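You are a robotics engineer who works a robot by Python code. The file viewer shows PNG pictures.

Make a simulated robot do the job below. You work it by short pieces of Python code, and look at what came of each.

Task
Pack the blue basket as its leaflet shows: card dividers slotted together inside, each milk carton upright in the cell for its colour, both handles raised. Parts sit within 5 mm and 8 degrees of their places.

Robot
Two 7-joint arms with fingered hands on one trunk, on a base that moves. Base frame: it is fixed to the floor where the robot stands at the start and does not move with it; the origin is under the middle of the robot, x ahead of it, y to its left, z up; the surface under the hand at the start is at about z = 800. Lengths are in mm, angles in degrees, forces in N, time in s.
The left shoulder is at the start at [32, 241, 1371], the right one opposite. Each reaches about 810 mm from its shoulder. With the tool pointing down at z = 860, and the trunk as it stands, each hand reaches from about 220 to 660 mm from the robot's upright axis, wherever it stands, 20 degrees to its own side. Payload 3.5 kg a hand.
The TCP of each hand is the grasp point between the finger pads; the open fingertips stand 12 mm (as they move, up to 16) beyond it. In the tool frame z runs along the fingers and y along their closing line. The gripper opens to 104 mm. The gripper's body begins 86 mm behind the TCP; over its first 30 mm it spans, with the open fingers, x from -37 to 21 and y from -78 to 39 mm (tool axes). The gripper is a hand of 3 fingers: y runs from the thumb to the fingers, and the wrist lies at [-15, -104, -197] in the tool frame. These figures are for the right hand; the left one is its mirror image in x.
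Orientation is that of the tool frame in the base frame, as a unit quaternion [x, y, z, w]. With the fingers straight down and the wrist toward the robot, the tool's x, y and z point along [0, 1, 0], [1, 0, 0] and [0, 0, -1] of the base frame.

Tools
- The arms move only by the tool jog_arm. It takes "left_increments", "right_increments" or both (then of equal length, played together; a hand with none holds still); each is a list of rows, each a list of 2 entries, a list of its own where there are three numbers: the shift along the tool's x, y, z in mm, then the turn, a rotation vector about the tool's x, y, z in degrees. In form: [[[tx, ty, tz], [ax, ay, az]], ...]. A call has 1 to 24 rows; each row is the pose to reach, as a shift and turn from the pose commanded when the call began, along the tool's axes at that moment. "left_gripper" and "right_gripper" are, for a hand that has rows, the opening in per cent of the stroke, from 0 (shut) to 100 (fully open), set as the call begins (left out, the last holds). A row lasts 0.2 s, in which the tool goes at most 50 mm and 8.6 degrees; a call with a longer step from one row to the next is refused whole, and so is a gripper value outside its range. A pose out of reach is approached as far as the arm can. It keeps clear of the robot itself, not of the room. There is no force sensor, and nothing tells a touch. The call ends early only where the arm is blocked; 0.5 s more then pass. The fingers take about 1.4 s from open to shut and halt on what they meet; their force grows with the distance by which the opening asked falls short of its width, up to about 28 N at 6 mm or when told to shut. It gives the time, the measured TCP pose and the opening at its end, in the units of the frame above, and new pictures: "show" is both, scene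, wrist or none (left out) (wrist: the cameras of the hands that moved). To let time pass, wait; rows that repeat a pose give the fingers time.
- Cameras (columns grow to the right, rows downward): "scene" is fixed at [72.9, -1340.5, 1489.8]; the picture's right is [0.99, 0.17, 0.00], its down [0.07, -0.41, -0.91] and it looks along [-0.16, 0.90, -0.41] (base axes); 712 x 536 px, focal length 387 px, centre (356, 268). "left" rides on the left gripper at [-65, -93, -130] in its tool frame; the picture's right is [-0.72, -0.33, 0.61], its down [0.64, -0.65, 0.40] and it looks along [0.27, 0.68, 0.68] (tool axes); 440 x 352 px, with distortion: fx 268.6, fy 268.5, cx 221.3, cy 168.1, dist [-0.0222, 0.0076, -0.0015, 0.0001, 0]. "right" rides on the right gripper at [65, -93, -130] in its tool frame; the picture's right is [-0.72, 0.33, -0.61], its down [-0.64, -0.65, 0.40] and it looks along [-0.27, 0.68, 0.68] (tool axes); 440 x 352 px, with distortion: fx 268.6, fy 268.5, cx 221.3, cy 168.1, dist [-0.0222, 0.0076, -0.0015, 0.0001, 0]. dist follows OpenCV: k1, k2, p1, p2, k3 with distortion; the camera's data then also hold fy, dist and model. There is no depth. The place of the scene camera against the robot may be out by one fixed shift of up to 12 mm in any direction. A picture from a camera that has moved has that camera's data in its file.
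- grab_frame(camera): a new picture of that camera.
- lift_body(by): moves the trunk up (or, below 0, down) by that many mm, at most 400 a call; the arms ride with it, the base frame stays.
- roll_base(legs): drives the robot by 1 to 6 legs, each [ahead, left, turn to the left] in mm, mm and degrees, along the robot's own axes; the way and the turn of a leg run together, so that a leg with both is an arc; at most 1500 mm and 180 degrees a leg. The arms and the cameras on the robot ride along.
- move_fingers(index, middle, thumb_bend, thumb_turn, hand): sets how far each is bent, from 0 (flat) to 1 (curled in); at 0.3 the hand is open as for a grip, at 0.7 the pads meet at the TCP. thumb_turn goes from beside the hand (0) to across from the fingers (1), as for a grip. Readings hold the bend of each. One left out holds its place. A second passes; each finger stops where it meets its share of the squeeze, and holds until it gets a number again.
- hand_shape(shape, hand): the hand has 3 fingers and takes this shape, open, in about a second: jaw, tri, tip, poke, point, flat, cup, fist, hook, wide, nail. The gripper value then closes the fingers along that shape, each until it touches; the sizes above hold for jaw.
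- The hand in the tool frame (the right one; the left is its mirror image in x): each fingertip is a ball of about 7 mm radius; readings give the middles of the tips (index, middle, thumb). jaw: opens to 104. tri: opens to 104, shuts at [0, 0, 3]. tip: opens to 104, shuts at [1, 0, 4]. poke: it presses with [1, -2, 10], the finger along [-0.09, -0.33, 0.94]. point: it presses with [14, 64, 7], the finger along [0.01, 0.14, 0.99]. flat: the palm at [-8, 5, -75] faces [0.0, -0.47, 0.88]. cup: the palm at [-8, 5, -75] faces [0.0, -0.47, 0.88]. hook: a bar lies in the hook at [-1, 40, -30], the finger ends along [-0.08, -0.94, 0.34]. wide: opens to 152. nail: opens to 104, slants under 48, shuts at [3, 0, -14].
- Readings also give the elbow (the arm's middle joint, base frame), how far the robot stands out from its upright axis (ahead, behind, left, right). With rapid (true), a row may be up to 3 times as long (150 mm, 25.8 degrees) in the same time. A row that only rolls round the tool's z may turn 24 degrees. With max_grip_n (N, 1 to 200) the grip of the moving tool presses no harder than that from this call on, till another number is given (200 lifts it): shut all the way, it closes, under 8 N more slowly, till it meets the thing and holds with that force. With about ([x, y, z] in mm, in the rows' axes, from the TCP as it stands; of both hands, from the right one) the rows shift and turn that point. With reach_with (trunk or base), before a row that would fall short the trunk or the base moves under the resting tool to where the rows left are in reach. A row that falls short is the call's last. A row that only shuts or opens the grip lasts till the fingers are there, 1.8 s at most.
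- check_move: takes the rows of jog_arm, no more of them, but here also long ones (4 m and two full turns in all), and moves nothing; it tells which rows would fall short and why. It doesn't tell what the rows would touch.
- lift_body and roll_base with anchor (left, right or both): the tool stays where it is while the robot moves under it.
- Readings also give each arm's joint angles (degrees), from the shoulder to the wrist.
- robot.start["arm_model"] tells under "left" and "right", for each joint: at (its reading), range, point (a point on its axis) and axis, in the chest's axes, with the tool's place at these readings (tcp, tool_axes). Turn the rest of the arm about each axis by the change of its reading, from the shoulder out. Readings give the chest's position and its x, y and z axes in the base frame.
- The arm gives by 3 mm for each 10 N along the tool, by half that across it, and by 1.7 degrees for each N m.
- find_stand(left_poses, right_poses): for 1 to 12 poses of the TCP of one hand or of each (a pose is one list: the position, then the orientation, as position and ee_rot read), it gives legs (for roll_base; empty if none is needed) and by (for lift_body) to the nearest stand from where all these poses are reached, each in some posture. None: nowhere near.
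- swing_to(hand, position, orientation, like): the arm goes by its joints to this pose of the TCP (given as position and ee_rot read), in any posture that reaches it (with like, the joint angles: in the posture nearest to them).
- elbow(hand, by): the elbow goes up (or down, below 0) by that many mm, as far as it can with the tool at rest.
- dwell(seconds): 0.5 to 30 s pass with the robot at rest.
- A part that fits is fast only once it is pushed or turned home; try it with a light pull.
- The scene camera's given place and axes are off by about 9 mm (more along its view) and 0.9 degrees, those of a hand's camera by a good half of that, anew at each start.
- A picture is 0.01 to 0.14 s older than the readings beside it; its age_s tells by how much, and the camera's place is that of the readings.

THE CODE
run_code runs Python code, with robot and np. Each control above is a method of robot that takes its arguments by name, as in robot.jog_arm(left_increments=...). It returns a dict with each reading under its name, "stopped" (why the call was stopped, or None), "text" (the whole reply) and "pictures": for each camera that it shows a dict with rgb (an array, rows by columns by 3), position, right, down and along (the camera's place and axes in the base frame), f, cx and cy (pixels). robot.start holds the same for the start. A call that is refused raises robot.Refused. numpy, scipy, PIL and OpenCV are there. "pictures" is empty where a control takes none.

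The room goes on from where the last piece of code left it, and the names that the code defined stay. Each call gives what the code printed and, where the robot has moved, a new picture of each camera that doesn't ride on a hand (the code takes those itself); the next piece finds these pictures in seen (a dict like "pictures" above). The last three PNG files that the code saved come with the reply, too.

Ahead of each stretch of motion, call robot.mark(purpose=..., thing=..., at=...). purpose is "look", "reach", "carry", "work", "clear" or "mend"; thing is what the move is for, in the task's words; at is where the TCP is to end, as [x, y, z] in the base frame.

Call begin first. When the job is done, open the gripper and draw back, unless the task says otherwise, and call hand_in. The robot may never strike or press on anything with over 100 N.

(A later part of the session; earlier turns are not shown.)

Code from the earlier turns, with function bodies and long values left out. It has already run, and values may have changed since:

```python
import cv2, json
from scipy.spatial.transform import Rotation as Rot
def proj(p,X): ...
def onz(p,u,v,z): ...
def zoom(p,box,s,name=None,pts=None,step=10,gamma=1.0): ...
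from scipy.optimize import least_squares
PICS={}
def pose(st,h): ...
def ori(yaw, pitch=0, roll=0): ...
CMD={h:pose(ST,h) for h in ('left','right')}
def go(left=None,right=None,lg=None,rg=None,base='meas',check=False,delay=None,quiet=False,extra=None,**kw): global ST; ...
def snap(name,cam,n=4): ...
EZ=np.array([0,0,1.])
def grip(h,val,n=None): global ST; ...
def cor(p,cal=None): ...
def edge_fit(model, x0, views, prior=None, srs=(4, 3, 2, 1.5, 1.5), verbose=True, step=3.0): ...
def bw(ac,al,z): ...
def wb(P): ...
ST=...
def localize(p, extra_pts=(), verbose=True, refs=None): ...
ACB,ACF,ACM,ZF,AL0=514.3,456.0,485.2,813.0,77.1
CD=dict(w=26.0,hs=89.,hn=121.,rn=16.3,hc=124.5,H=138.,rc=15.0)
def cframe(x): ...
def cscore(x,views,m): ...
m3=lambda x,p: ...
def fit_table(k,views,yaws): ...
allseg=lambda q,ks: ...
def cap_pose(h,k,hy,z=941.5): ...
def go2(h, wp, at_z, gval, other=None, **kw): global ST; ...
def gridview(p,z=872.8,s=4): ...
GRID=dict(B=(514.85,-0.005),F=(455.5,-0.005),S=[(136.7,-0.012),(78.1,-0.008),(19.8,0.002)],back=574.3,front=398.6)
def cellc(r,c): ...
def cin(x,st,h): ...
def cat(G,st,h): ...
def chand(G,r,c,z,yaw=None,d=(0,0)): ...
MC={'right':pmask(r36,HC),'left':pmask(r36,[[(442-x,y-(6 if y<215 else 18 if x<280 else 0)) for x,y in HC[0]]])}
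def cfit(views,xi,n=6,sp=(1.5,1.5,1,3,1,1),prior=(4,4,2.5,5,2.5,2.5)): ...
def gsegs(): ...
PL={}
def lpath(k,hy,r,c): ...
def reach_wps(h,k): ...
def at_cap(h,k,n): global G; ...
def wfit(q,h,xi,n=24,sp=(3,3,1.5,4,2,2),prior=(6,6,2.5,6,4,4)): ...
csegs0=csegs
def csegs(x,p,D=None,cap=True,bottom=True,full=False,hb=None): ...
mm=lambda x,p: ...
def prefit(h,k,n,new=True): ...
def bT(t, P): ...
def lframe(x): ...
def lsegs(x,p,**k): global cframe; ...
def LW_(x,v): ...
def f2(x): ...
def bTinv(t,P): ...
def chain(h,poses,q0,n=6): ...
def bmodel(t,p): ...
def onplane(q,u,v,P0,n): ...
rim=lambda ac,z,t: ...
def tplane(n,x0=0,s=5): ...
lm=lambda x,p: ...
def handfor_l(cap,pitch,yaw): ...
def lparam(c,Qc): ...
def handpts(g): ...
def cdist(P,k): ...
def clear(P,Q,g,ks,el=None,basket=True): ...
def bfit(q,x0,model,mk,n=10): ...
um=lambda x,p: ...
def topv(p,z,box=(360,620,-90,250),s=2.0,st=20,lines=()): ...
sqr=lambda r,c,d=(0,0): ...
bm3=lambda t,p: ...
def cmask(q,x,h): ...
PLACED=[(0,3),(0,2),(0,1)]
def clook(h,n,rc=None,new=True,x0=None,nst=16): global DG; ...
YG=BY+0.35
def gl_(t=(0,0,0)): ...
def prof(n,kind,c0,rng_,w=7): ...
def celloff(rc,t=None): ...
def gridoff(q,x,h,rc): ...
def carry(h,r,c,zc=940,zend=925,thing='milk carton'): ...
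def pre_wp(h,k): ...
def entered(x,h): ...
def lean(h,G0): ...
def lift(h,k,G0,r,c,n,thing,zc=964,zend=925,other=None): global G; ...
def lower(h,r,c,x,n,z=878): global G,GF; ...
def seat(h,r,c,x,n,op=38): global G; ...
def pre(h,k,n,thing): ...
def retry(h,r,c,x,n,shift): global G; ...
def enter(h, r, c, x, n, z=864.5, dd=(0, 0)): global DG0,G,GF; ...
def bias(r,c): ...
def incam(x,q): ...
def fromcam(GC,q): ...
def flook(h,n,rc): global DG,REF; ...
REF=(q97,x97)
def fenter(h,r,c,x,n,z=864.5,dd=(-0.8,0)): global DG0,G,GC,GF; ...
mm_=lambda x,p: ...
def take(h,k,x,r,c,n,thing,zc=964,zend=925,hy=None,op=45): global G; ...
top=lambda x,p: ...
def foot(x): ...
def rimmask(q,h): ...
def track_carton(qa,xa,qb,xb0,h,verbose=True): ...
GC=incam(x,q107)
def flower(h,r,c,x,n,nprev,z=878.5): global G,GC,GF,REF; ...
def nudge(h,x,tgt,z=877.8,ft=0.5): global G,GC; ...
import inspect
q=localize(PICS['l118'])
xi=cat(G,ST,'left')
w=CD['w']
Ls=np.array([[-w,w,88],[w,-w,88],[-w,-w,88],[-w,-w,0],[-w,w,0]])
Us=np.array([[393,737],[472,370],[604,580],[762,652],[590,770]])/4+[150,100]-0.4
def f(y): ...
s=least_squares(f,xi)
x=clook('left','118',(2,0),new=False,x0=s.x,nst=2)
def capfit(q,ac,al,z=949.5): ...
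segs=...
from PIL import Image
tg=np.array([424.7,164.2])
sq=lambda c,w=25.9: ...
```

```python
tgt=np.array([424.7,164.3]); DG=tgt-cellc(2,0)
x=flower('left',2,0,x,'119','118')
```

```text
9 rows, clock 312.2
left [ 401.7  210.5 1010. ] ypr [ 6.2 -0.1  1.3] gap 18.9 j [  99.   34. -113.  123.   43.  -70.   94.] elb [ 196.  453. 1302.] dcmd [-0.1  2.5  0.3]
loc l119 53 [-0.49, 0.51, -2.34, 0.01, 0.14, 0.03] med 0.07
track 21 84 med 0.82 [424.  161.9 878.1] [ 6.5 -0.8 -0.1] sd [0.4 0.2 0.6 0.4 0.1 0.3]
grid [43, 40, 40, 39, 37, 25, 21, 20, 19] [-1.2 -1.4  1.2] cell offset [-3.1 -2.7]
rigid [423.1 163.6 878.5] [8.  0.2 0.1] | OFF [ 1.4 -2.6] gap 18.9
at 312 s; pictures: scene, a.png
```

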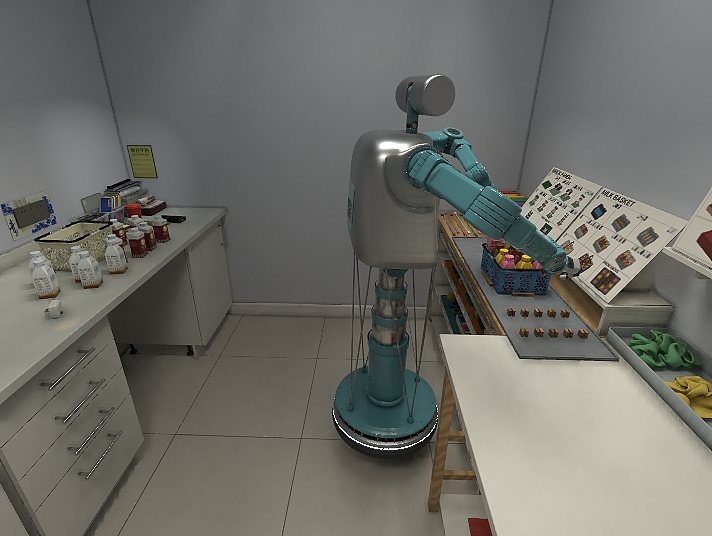

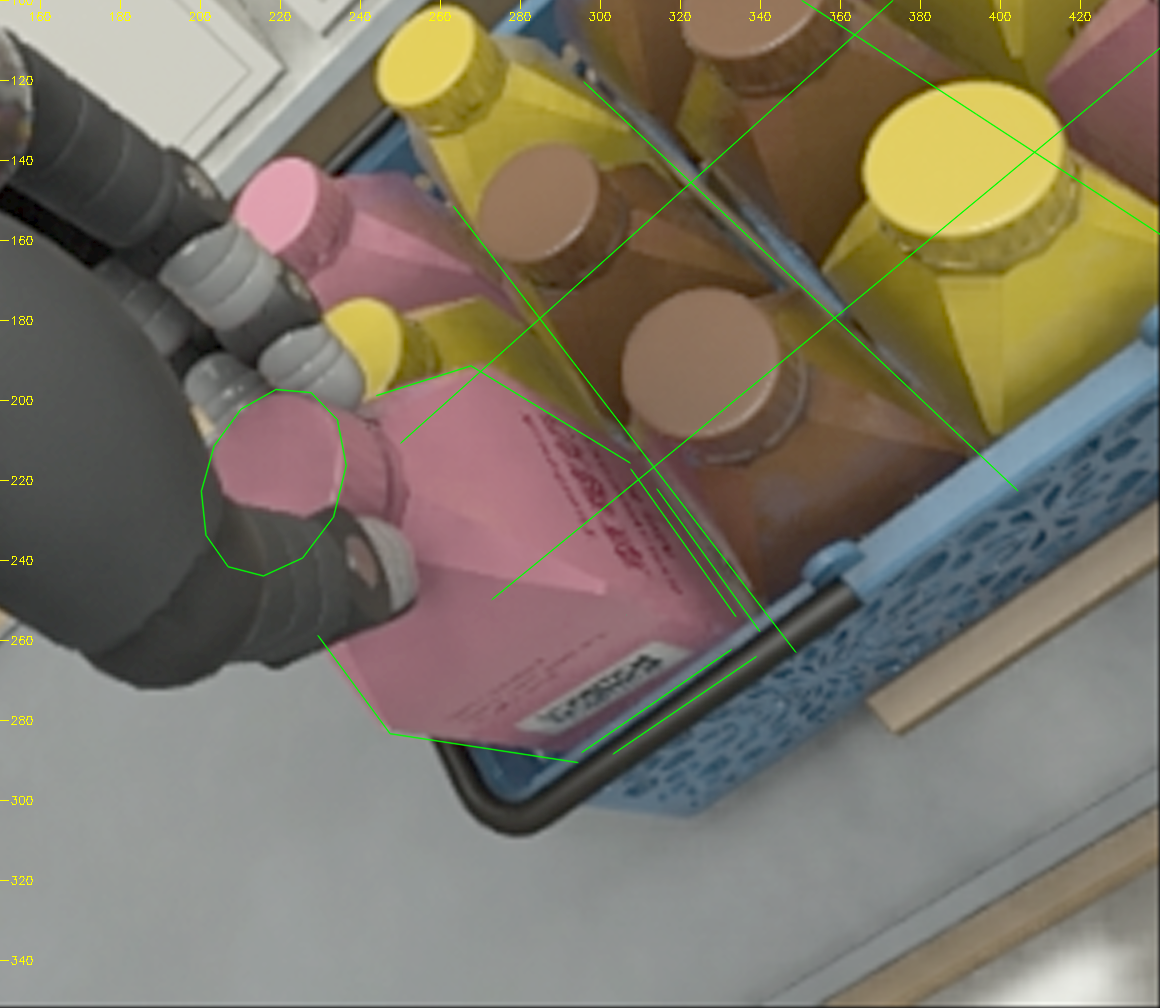

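```python
q9=localize(PICS['l119']); q8=cor(PICS['l118'])
box=(228,180,350,300)
zoom(q8,box,8,'a.png',step=10,gamma=.6,pts=[np.array(s_) for s_ in csegs(REF[1],q8)])
zoom(q9,box,8,'b.png',step=10,gamma=.6,pts=[np.array(s_) for s_ in csegs(x,q9)])
```

```text
loc l119 53 [-0.49, 0.51, -2.34, 0.01, 0.14, 0.03] med 0.07
at 312 s; pictures: a.png, b.png
```

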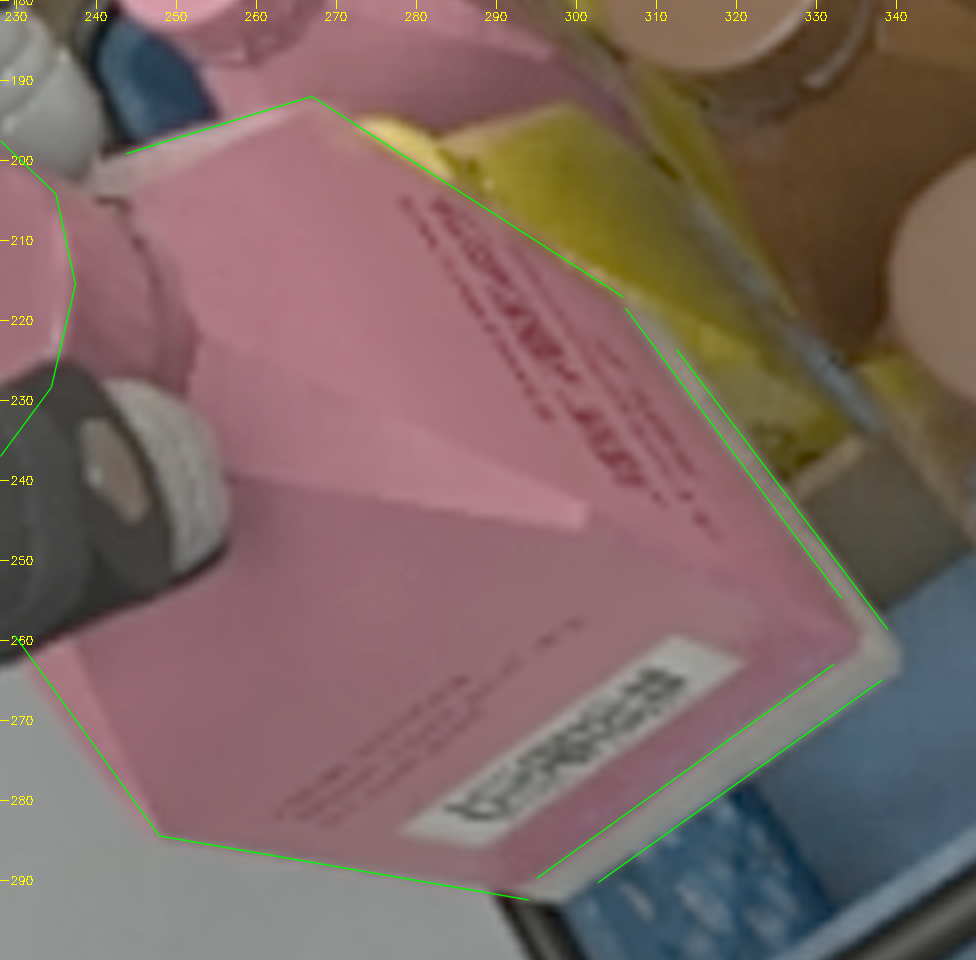

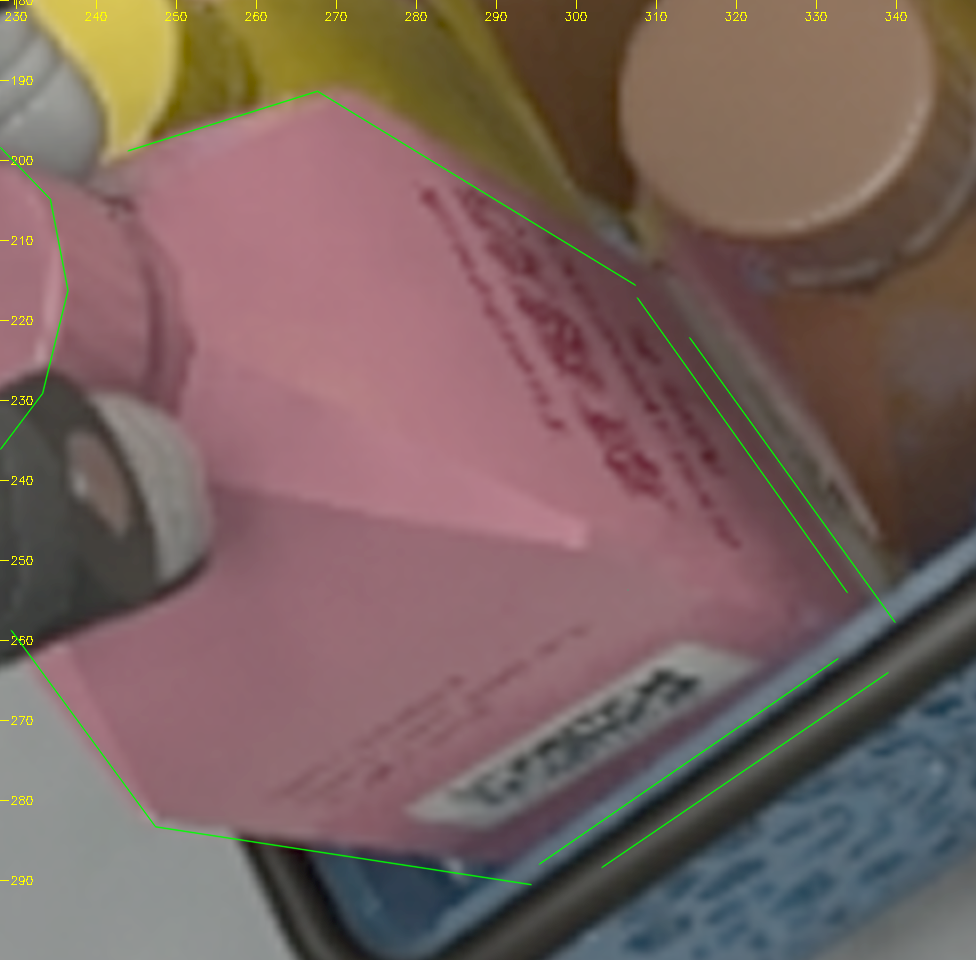

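```python
xa=REF[1]; ca,Qa=cframe(xa)
def onface(q,u,ax):
    o=Qa.inv().apply(q['position']-ca); d=Qa.inv().apply(onz(q,u[0],u[1],800)-q['position']); t=(-w-o[ax])/d[ax]; return o+t*d
M=[((585,515),(583,535),0),((677,637),(685,644),0),((743,661),(760,662),0),((400,829),(405,811),0),((480,845),(480,826),0),((402,200),(425,192),1),((550,418),(558,430),1),((718,533),(736,546),1),((315,97),(342,90),1),((158,836),(155,824),0),((583,622),(587,629),0),((280,815),(285,797),0)]
zz=lambda p:np.array(p)/8+[228,180]-0.44
Ls=np.array([onface(q8,zz(a),ax) for a,b,ax in M]); Us=np.array([zz(b) for a,b,ax in M]); print(Ls.round(0))
xi=fromcam(GC,q9)
def f(y):
    c,Qy=cframe(y); return np.r_[((proj(q9,c+Qy.apply(Ls))-Us)/0.4).ravel(),(y-xi)/[6,6,0.8,6,5,5]]
s=least_squares(f,xi); print(wb(s.x[:3]),s.x[3:],s.fun.round(1))
xt=track_carton(REF[0],REF[1],q9,s.x,'left')
zoom(q9,box,8,'b.png',step=10,gamma=.6,pts=[np.array(s_) for s_ in csegs(xt,q9)]+[np.array([bw(397,136.6,872.8),bw(455,136.6,872.8)]),np.array([bw(453.3,136.6,872.8),bw(453.3,196,872.8)])])
```

```text
[[-26. -25.  89.]
 [-26. -17.  53.]
 [-26. -17.  37.]
 [-26.  17.  56.]
 [-26.  17.  39.]
 [ 13. -26.  83.]
 [-15. -26.  84.]
 [-20. -26.  52.]
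 [ 25. -26.  89.]
 [-26.  24.  90.]
 [-26. -15.  71.]
 [-26.  19.  77.]]
[423.5 159.1 877.9] [ 3.8 -2.  -0.2] [ 1.   0.   0.6 -0.7 -0.7  0.1 -0.7  0.5  2.1 -0.   0.2  1.5  0.6  0.1 -0.5 -1.9  0.1 -0.4 -0.7 -1.1  0.1  0.3 -2.3  1.4  0.2 -0.7 -0.7 -0.7 -0.4
 -0.1]
track 24 101 med 0.44 [423.2 158.6 879. ] [ 3.8 -2.  -0.3] sd [0.2 0.1 0.4 0.2 0.1 0.2]
at 312 s; pictures: b.png
```

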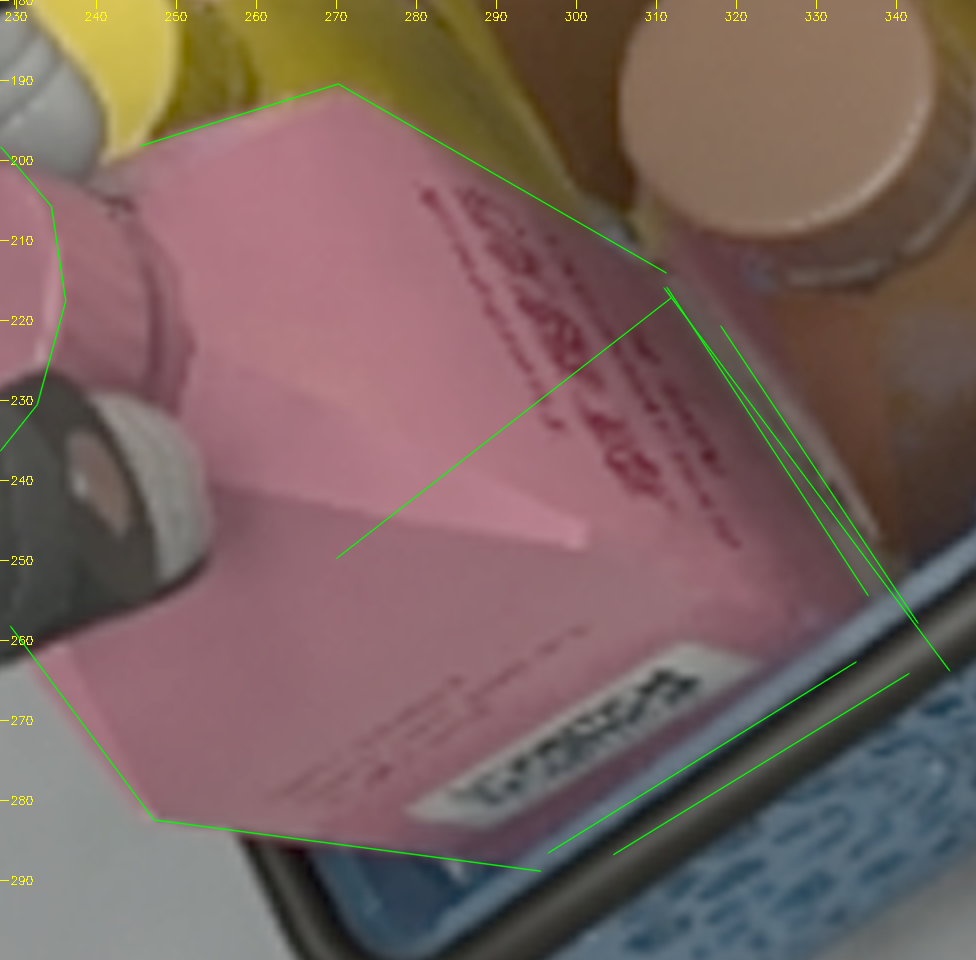

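```python
def csq(x,z):
    c,Qc=cframe(x); t=(z-c[2]); P=[wb(c+Qc.apply([a*w,b*w,t]))[:2] for a,b in ((-1,-1),(-1,1),(1,1),(1,-1),(-1,-1))]; return [tuple(p) for p in P]
ims=[]
for n in ['l114','l115','l119']:
    ims.append(topv(cor(PICS[n]),906.5,(380,470,125,220),6,10,[csq(xt,906.5),sq(tgt)]))
Image.fromarray(np.hstack(ims)).save('a.png')
ims=[]
for n in ['l114','l115','l118']:
    ims.append(topv(cor(PICS[n]),872.8,(380,470,125,220),6,10,[csq(xt,879),sq(tgt)]))
Image.fromarray(np.hstack(ims)).save('b.png')
print(ST['left_finger_gap'],[k for k in ST if 'left' in k])
```

```text
18.9 ['left_position', 'left_ee_rot', 'left_finger_gap', 'left_shape', 'left_bend', 'left_fingertips', 'left_joint angles', 'left_elbow', "left joints allow a turn about the tool's z of", 'trunk travel left (down, up)']
at 312 s; pictures: a.png, b.png
```

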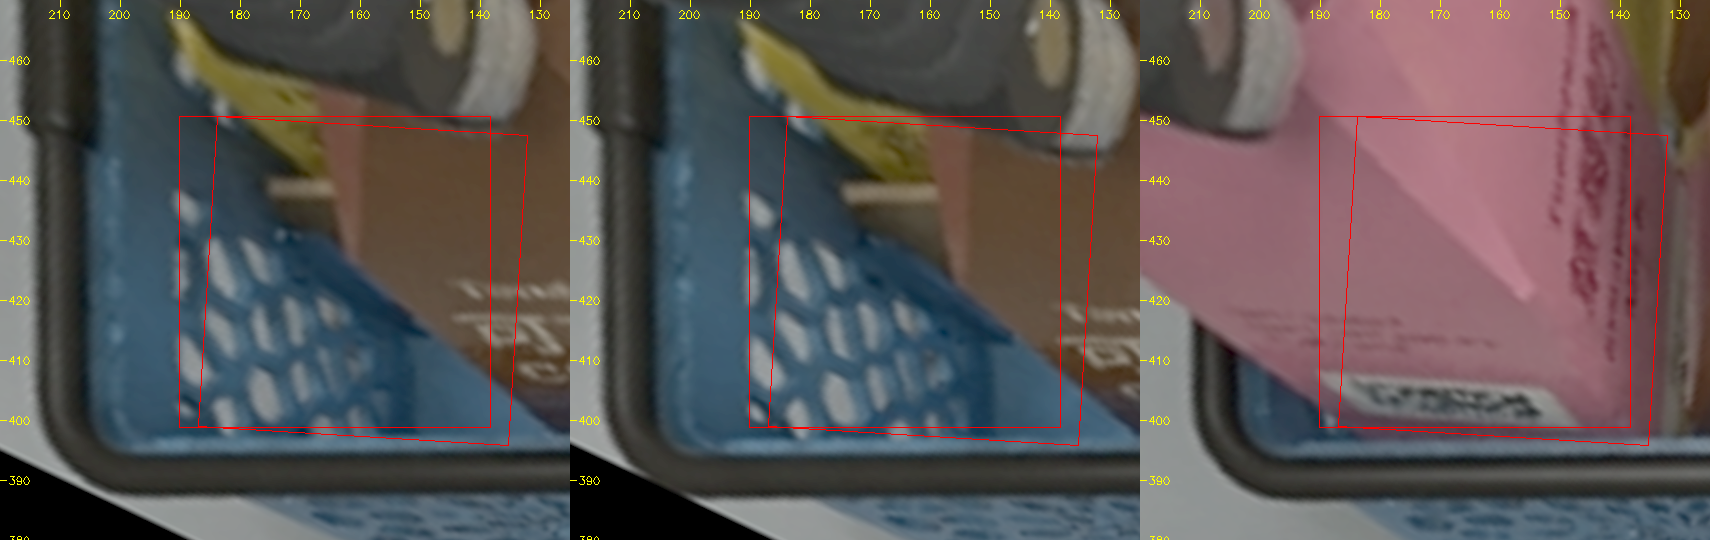

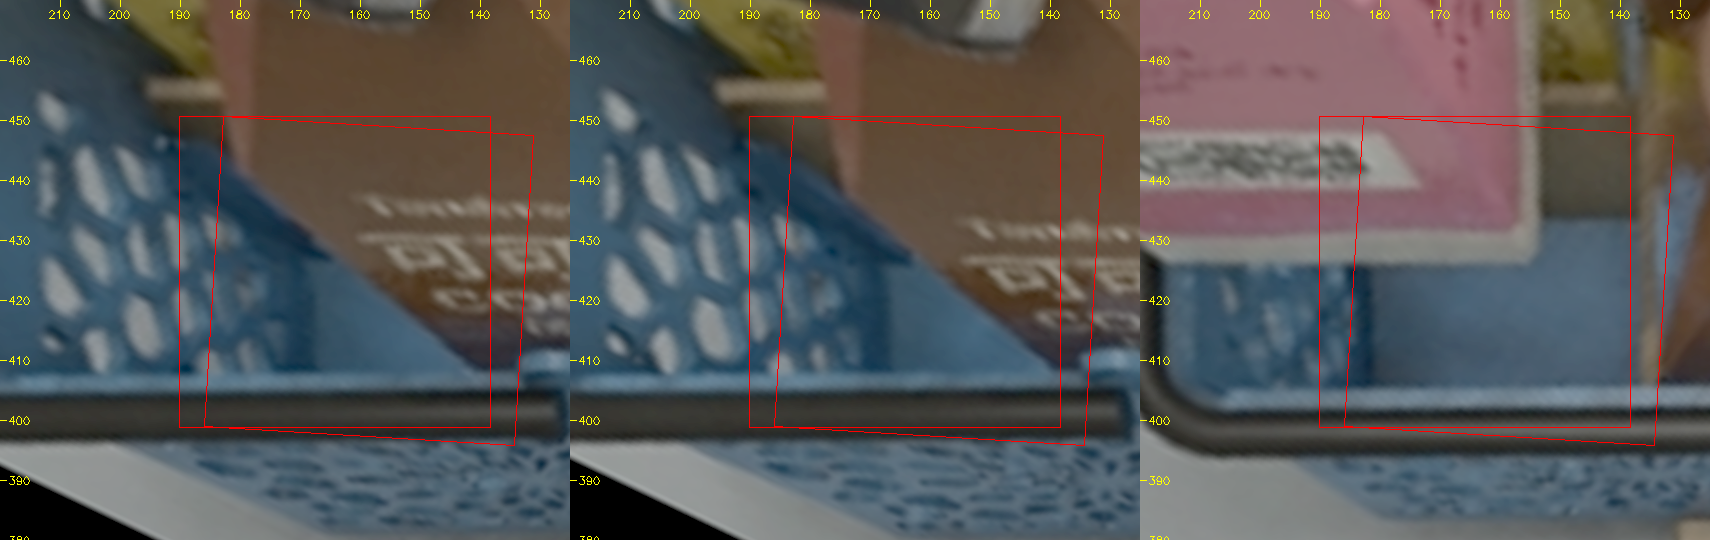

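```python
x=xt; Gn=cin(x,ST,'left'); print('cap in hand',Gn[0]+Gn[1].apply([0,0,130]),ST['left_fingertips'])
tgt=np.array([425.0,164.3]); nudge('left',x,tgt,z=878,ft=0.7); x=flook('left','120',(2,0))
q=cor(PICS['l120']); zoom(q,box,8,'b.png',step=10,gamma=.6,pts=[np.array(s_) for s_ in csegs(x,q)]+[np.array([bw(397,136.6,872.8),bw(455,136.6,872.8)])])
```

```text
cap in hand [ 5.1 -2.   1.2] [[-6.2, 11.8, 2.4], [9.9, 17.5, 4.1], [2.5, -21.2, 2.4]]
3 rows, clock 313.1
left [ 404.1  213.5 1008.5] ypr [9.7 0.1 2.5] gap 18.6 j [ 100.   32. -114.  122.   44.  -73.   97.] elb [ 204.  446. 1304.] dcmd [ 0.5  2.7 -0.1]
loc l120 52 [0.62, 1.98, -2.82, 0.03, 0.09, -0.0] med 0.1
track 33 104 med 0.37 [423.5 166.1 878.9] [ 9.1 -0.1  0.1] sd [0.2 0.1 0.4 0.2 0.1 0.2]
grid [51, 51, 50, 50, 49, 48, 15, 15, 15] [ 1.6 -1.3  0.7] cell offset [ 0.6 -2. ]
rigid [424.3 164.7 878.6] [ 7.3 -0.9 -0.1] | OFF [-2.7  0.9] gap 18.6
at 313 s; pictures: scene, a.png, b.png
```

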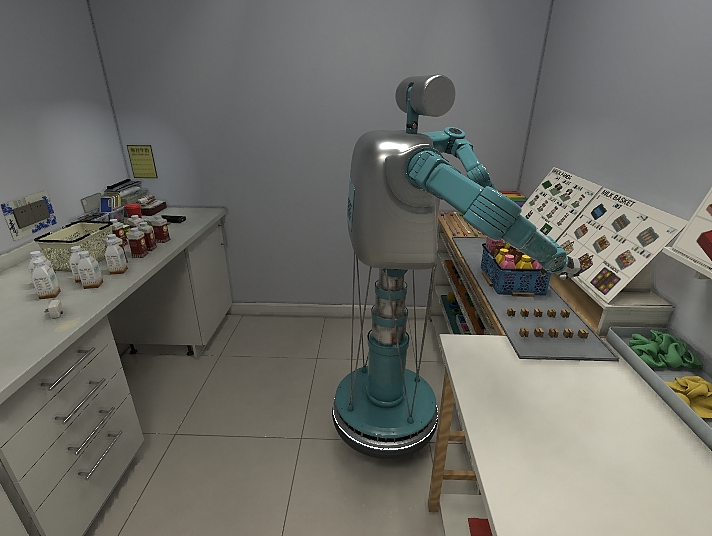

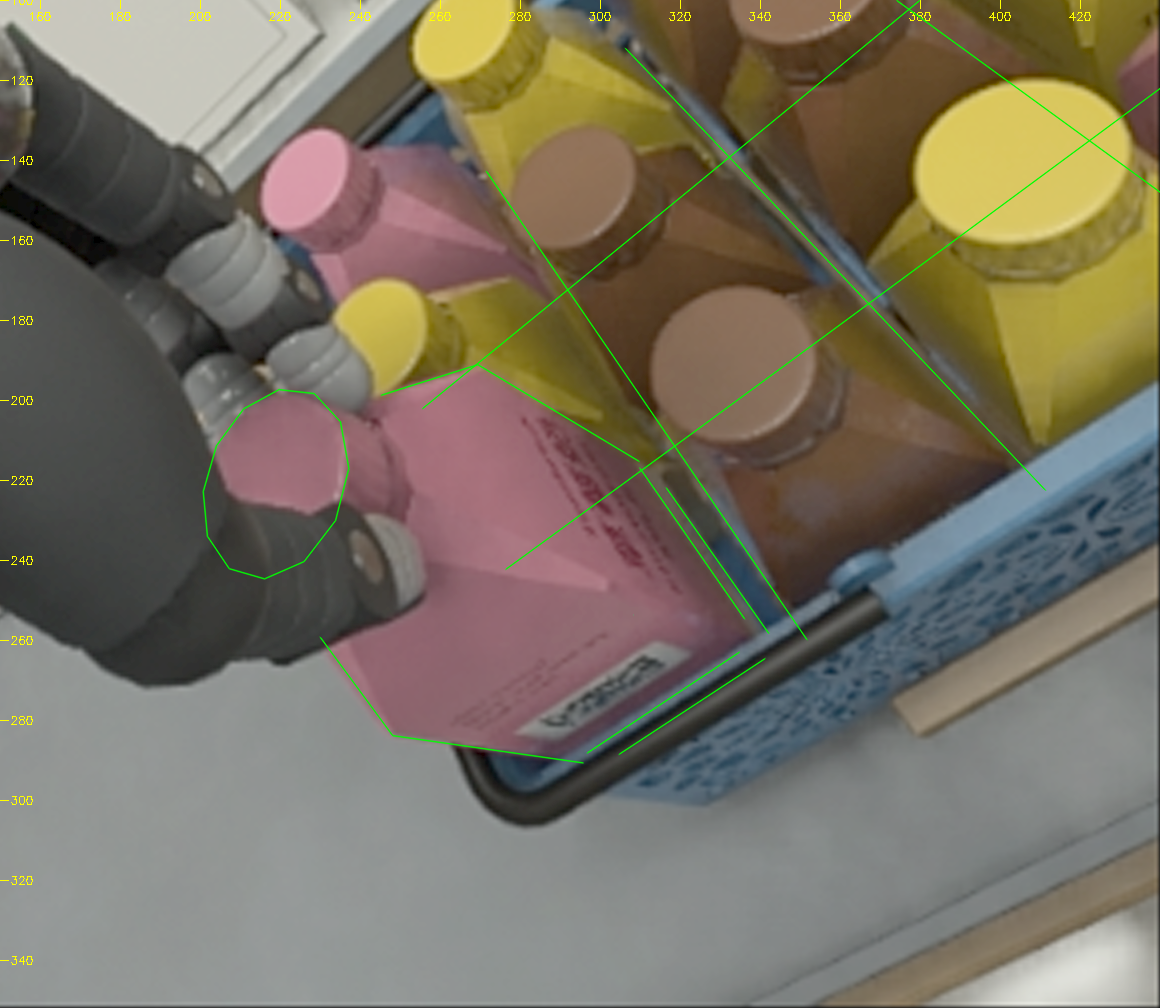

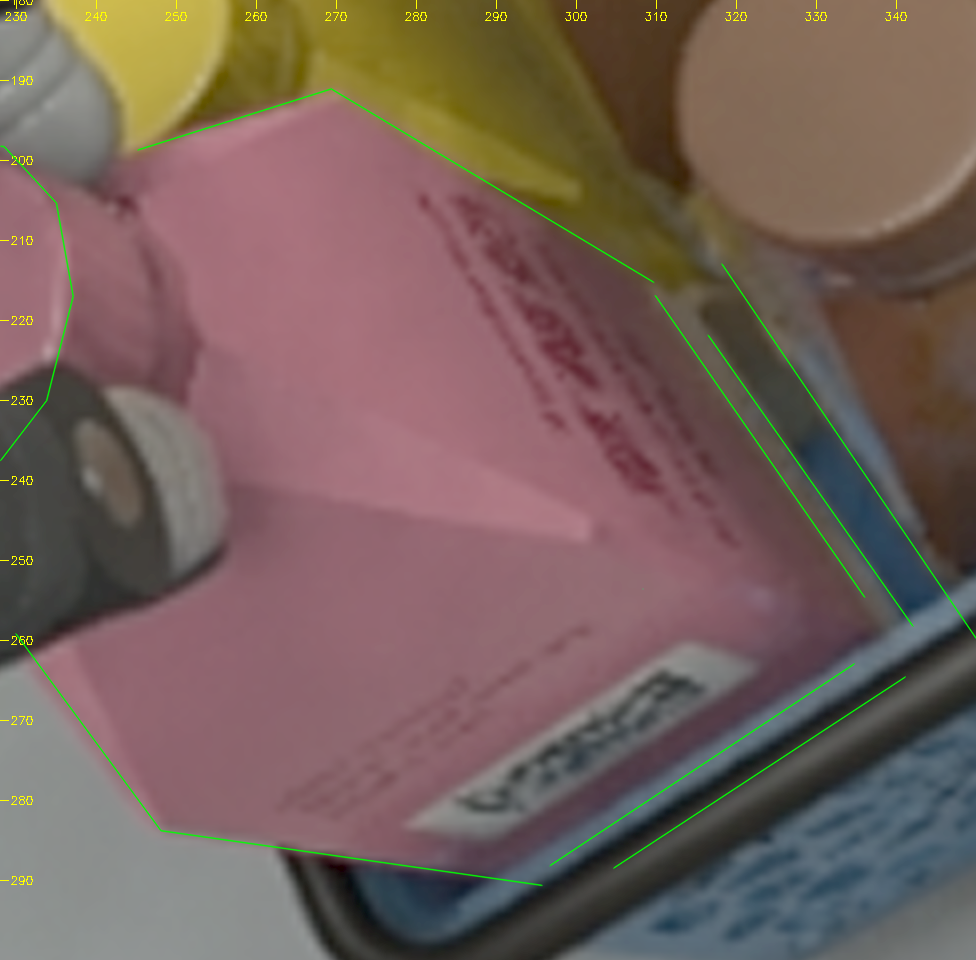

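```python
h='left'; tgt=np.array([424.5,164.0]); DG=tgt-cellc(2,0); GF=G=cin(x,ST,h); GC=incam(x,cor(PICS['l120']))
Pc,Qc=CMD[h]; P0,Q0=pose(ST,h)
# turn by -1.2 deg about the carton's axis and shift, on the commanded pose
c0=cframe(x)[0]; Rz=Rot.from_euler('z',-1.2,degrees=True); e=tgt-wb(x[:3])[:2]
Pn=Pc+(Rz.apply(P0-c0)-(P0-c0))+bw(e[0],e[1],0); print(e,Pn-Pc)
go(left=[(Pn+(875.5-x[2])*EZ,Rz*Qc,5),(Pn+(866.5-x[2])*EZ,Rz*Qc,6)],base='cmd',w=2,blend=1.5,acc=10)
x=flook(h,'121',(2,0))
```

```text
[ 1.  -2.1] [ 1.1 -2.   0. ]
8 rows, clock 315.1
left [404.6 211.  997.5] ypr [8.7 0.1 3. ] gap 18.0 j [  98.   31. -114.  121.   42.  -72.   97.] elb [ 209.  443. 1298.] dcmd [-0.2  2.2  1.2]
loc l121 46 [-0.22, 1.02, -2.5, 0.02, 0.09, 0.1] med 0.09
track 17 96 med 0.41 [425.1 164.5 866.5] [12.   0.2 -0.2] sd [0.2 0.1 0.4 0.2 0.1 0.2]
grid [67, 64, 64, 63, 63, 62, 28, 26, 22] [ 1.8 -1.2  0.7] cell offset [ 0.7 -1.9]
rigid [425.1 165.7 866. ] [ 8.1  0.5 -0. ] | OFF [-1.3 -0.8] gap 18.0
at 315 s; pictures: scene, a.png
```

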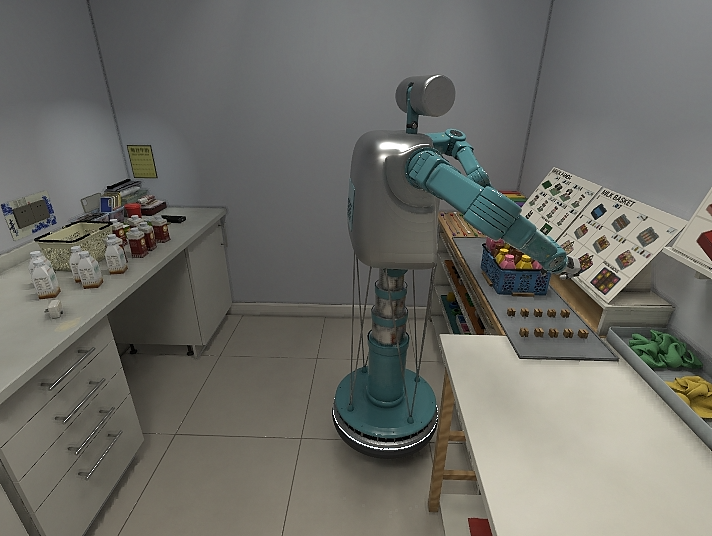

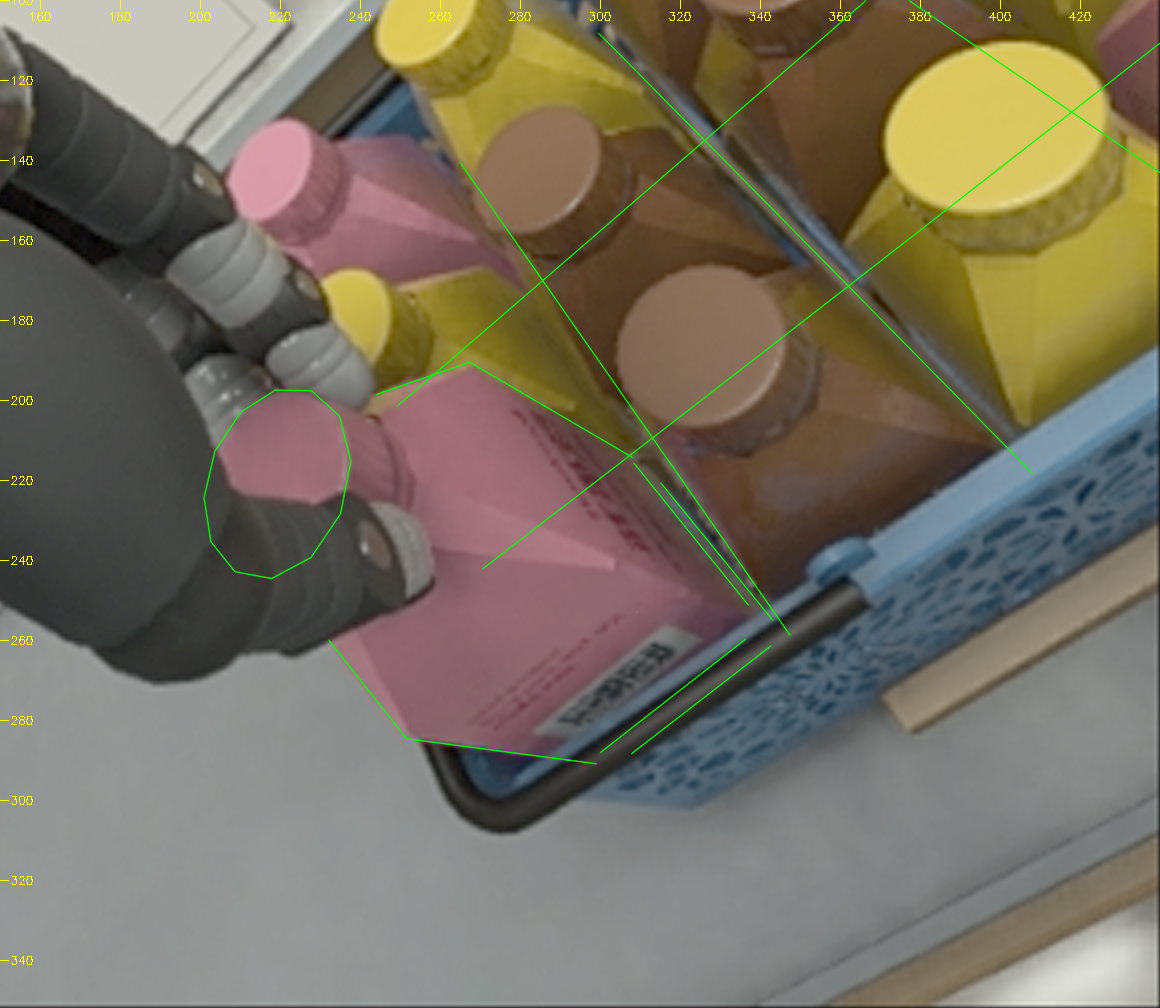

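```python
GF=G=cin(x,ST,h); tgt=np.array([424.5,163.6]); DG0=tgt-cellc(2,0); DG=DG0.copy()
go(left=[chand(G,2,0,863,8.0,d=DG0)+(5,),chand(G,2,0,850,8.0,d=DG0)+(9,),chand(G,2,0,ZF-0.5,8.0,d=DG0)],v=16,acc=10,w=2,blend=1.5)
P,Q=pose(ST,h); print((P-CMD[h][0]).round(1),ST['stopped'],ST['left_finger_gap'],wb(cat(G,ST,h)[:3]))
q=localize(snap('l122',h)); mc=lambda y,p:csegs0([y[0],y[1],y[2],y[3],0,0],p,bottom=False)
y=edge_fit(mc,np.r_[bw(*tgt,ZF),YG],[(q,MC[h])],prior=[2,2,2,3],srs=(4,2,1.5,1),verbose=False); print(wb(y[:3]),y[3])
zoom(q,(150,100,440,352),4,'a.png',step=20,gamma=.6,pts=[np.array(s_) for s_ in mc(y,q)])
```

```text
11 rows, clock 317.5
left [404.5 211.4 943.9] ypr [4.5 0.3 2.4] gap 18.0 j [  92.   31. -118.  117.   33.  -66.   96.] elb [ 207.  443. 1268.] dcmd [0.1 3.8 1.6]
[0.1 3.8 1.6] None 18.0 [424.6 163.9 812.9]
loc l122 18 [-0.57, 1.22, -1.66, 0.02, 0.2, -0.0] med 0.12
[425.5 164.8 812.5] 5.506074643607562
at 318 s; pictures: scene, a.png
```

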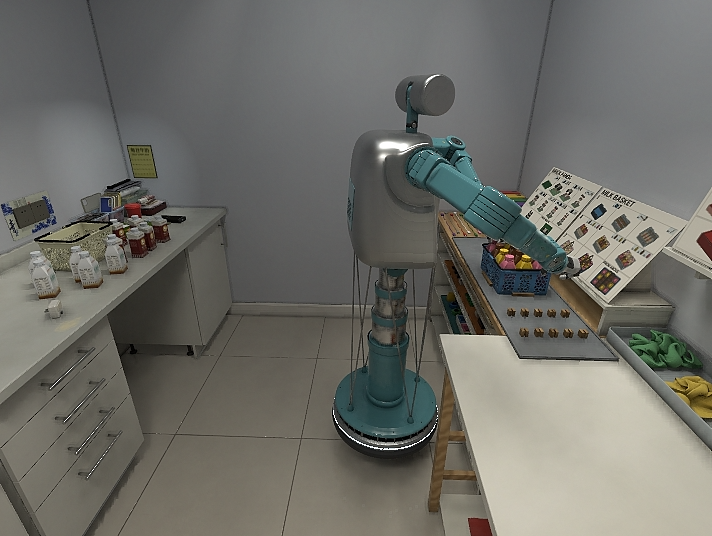

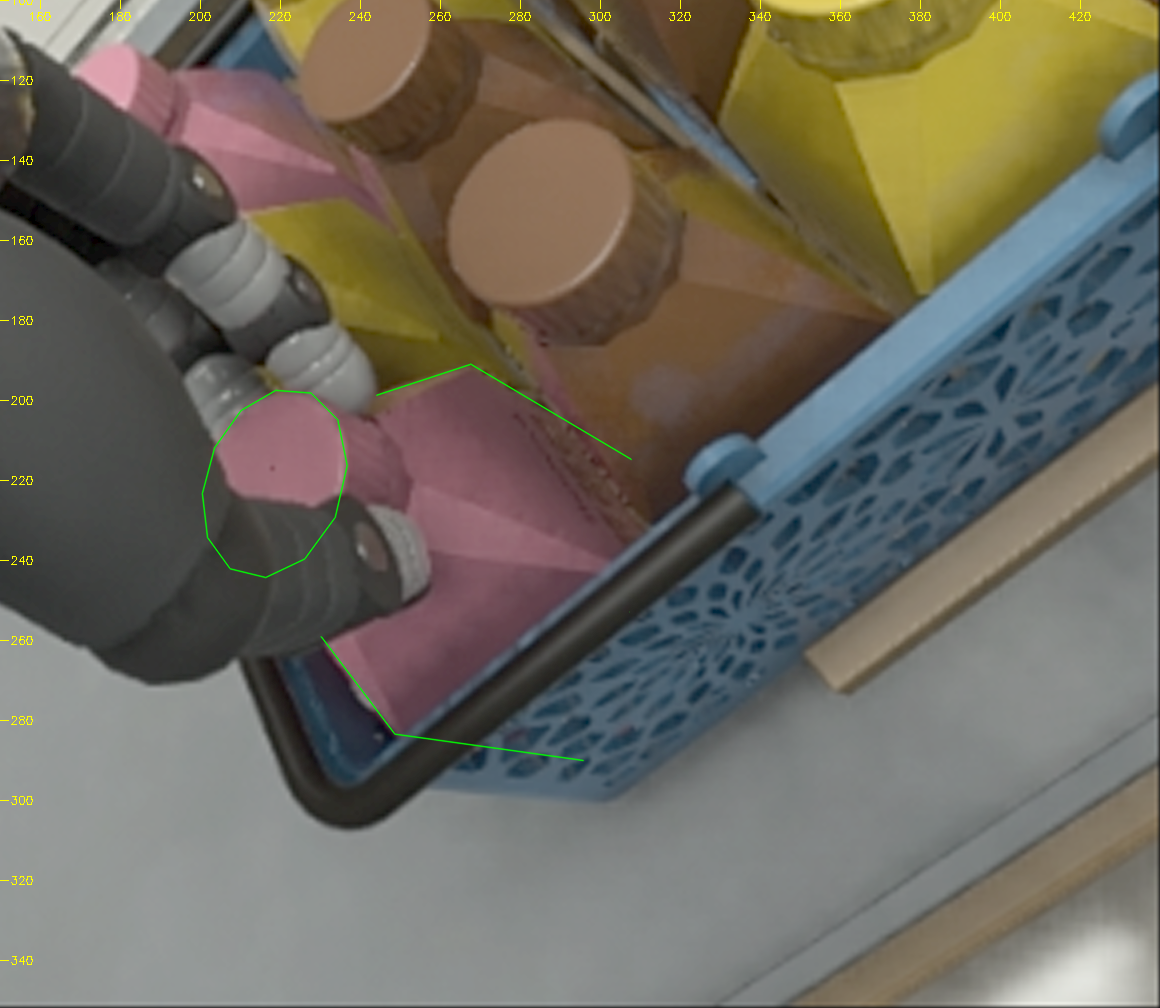

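```python
robot.mark(purpose='clear',thing='pink milk carton',at=(P+[0,0,45]).tolist())
grip('left',38); PLACED.append((2,0)); PL[(2,0)]=y
q=localize(snap('l123','left')); y=edge_fit(mc,y,[(q,MC[h])],prior=[2,2,2,3],srs=(4,2,1.5,1),verbose=False); print(wb(y[:3]),y[3])
r=snap('r123','right'); print([k for k in PICS])
Image.fromarray(np.hstack([cv2.resize(PICS[k]['rgb'].astype(np.uint8),None,fx=2,fy=2,interpolation=cv2.INTER_CUBIC) for k in ('l123','r123')])).save('a.png')
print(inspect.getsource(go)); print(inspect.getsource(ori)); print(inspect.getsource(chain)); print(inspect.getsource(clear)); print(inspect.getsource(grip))
```

```text
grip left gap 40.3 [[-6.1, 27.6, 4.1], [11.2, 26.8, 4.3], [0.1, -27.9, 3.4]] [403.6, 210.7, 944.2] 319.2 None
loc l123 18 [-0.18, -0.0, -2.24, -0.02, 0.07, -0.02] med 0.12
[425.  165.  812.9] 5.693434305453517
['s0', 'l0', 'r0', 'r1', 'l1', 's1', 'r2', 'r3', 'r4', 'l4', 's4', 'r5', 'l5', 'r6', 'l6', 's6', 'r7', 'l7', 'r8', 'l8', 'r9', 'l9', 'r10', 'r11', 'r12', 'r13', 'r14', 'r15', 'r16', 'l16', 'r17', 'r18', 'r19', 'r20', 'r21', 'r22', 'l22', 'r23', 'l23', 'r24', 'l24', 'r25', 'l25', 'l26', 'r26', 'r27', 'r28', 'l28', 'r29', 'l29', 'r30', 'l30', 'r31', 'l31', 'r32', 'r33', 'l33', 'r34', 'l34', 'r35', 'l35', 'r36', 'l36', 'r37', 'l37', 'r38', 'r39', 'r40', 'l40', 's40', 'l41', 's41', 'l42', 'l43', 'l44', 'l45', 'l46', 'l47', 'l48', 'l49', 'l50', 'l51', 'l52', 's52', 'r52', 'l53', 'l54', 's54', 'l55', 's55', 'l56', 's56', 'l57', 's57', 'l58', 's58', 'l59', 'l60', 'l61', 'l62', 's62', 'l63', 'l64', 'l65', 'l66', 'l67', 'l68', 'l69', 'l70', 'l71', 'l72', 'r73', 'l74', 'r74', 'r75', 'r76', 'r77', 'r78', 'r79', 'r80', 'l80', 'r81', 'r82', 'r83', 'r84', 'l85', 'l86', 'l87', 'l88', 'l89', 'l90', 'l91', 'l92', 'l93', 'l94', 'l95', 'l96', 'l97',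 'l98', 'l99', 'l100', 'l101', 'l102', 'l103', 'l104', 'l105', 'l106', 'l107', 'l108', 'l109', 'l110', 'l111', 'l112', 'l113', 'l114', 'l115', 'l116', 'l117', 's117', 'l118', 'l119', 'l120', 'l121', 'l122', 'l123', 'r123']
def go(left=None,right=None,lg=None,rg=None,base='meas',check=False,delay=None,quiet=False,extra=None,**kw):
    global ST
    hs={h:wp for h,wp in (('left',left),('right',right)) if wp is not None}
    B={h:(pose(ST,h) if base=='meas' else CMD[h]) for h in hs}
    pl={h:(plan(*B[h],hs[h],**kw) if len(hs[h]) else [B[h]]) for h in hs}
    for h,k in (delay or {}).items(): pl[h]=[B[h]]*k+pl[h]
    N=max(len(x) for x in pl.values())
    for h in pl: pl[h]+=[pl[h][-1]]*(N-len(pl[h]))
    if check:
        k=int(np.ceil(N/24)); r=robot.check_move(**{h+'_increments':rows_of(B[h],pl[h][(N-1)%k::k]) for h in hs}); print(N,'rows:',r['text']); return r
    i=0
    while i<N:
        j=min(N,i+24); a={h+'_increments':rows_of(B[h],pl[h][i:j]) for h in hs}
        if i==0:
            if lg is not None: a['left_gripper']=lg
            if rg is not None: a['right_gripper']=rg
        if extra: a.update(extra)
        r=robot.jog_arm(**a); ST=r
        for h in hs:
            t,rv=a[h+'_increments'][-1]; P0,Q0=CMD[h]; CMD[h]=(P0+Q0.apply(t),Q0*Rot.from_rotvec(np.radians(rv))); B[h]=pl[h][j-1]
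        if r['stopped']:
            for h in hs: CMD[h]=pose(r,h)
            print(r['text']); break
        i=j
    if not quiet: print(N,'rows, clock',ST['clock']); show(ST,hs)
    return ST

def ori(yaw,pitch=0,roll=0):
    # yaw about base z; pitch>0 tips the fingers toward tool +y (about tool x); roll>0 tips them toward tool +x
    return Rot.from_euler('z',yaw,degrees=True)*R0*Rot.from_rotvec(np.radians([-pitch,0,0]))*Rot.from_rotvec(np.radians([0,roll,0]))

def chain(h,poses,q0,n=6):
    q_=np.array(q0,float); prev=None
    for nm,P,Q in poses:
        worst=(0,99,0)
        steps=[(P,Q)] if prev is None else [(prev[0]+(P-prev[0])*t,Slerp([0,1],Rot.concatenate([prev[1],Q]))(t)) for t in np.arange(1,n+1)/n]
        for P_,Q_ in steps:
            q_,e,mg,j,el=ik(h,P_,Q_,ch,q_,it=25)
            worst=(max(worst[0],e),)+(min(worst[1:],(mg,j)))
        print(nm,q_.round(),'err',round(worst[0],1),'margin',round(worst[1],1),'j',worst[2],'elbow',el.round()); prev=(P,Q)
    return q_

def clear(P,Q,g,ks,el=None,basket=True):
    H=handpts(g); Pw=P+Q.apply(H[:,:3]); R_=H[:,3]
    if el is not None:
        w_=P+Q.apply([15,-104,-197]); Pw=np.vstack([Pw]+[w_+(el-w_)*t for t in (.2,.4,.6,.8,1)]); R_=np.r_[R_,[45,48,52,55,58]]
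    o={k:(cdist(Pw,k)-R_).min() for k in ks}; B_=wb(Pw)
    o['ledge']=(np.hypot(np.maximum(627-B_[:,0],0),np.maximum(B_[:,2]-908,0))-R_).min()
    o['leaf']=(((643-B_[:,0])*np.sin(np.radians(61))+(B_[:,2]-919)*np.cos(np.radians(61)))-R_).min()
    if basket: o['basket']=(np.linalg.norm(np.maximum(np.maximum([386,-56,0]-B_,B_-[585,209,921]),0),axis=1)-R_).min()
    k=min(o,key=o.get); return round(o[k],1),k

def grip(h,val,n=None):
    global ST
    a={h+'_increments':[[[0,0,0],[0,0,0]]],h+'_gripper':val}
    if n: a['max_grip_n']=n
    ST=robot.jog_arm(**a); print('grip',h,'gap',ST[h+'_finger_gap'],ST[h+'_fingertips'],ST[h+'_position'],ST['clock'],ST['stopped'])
at 319 s; pictures: scene, a.png
```

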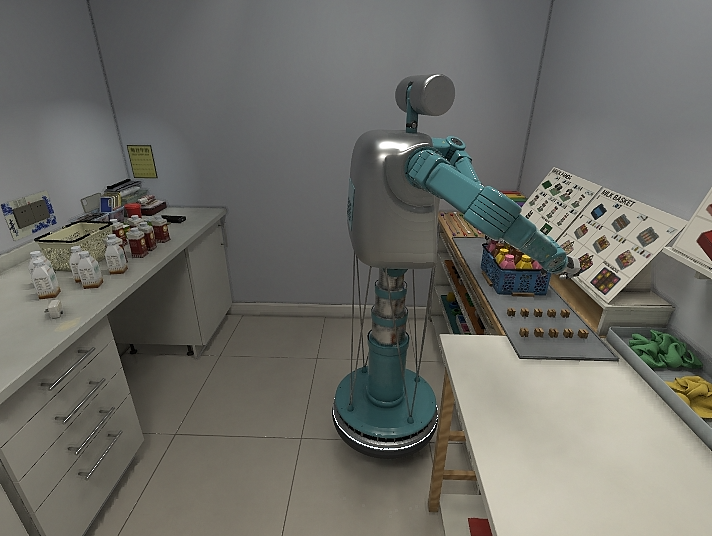

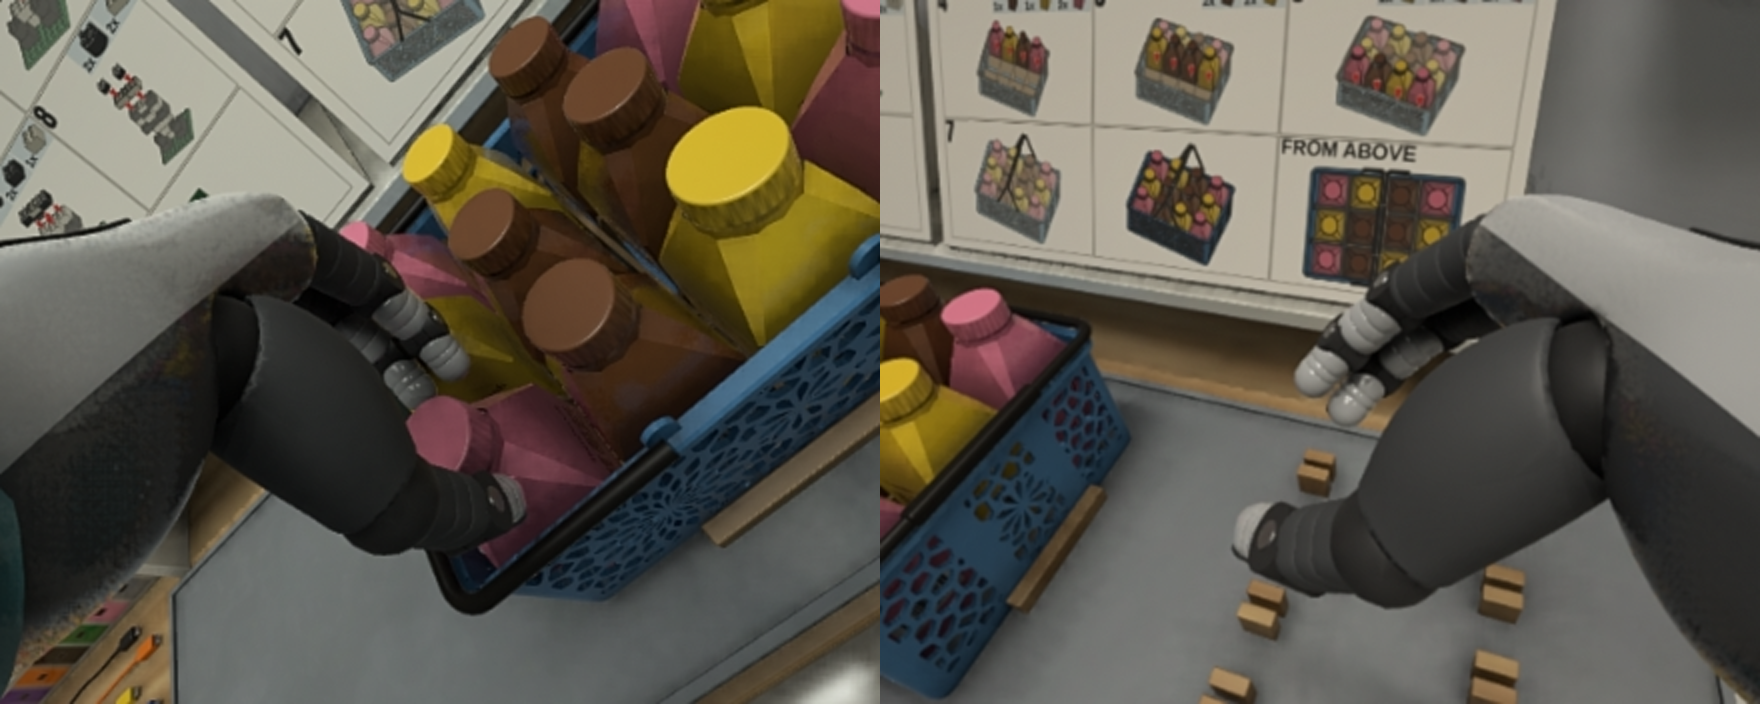

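```python
def cylsil(a,b,r,p):
    d=(b-a)/np.linalg.norm(b-a); n=np.cross(d,(a+b)/2-p['position']); n/=np.linalg.norm(n); return [(a+r*n,b+r*n),(a-r*n,b-r*n)]
def hmodel(side,hal,hz,R,th,af=391.5,ab=580.5,rw=3.4,rg=4.25):
    s=1 if side=='left' else -1; t=np.radians(th); pt=lambda ac,r:bw(ac,hal+s*r*np.cos(t),hz+r*np.sin(t))
    return [(pt(af,6),pt(af,R-12),rw),(pt(ab,6),pt(ab,R-12),rw),(pt(af+12,R),pt(444,R),rw),(pt(448,R),pt(524,R),rg),(pt(528,R),pt(ab-12,R),rw)]
def hsegs(side,par,p,**k): return [s for a,b,r in hmodel(side,*par,**k) for s in cylsil(a,b,r,p)]
r=localize(PICS['r123'])
zoom(r,(0,120,160,352),5,'a.png',step=20,gamma=.6,pts=[np.array(s) for s in hsegs('right',(39,917,92,0),r)])
q=cor(PICS['l115']); zoom(q,(170,60,440,352),4,'b.png',step=20,gamma=.6,pts=[np.array(s) for s in hsegs('right',(39,917,92,0),q)+hsegs('left',(113,917,91,0),q)])
```

```text
loc r123 105 [-0.85, -0.44, -0.88, 0.02, 0.03, 0.13] med 0.07
at 319 s; pictures: a.png, b.png
```

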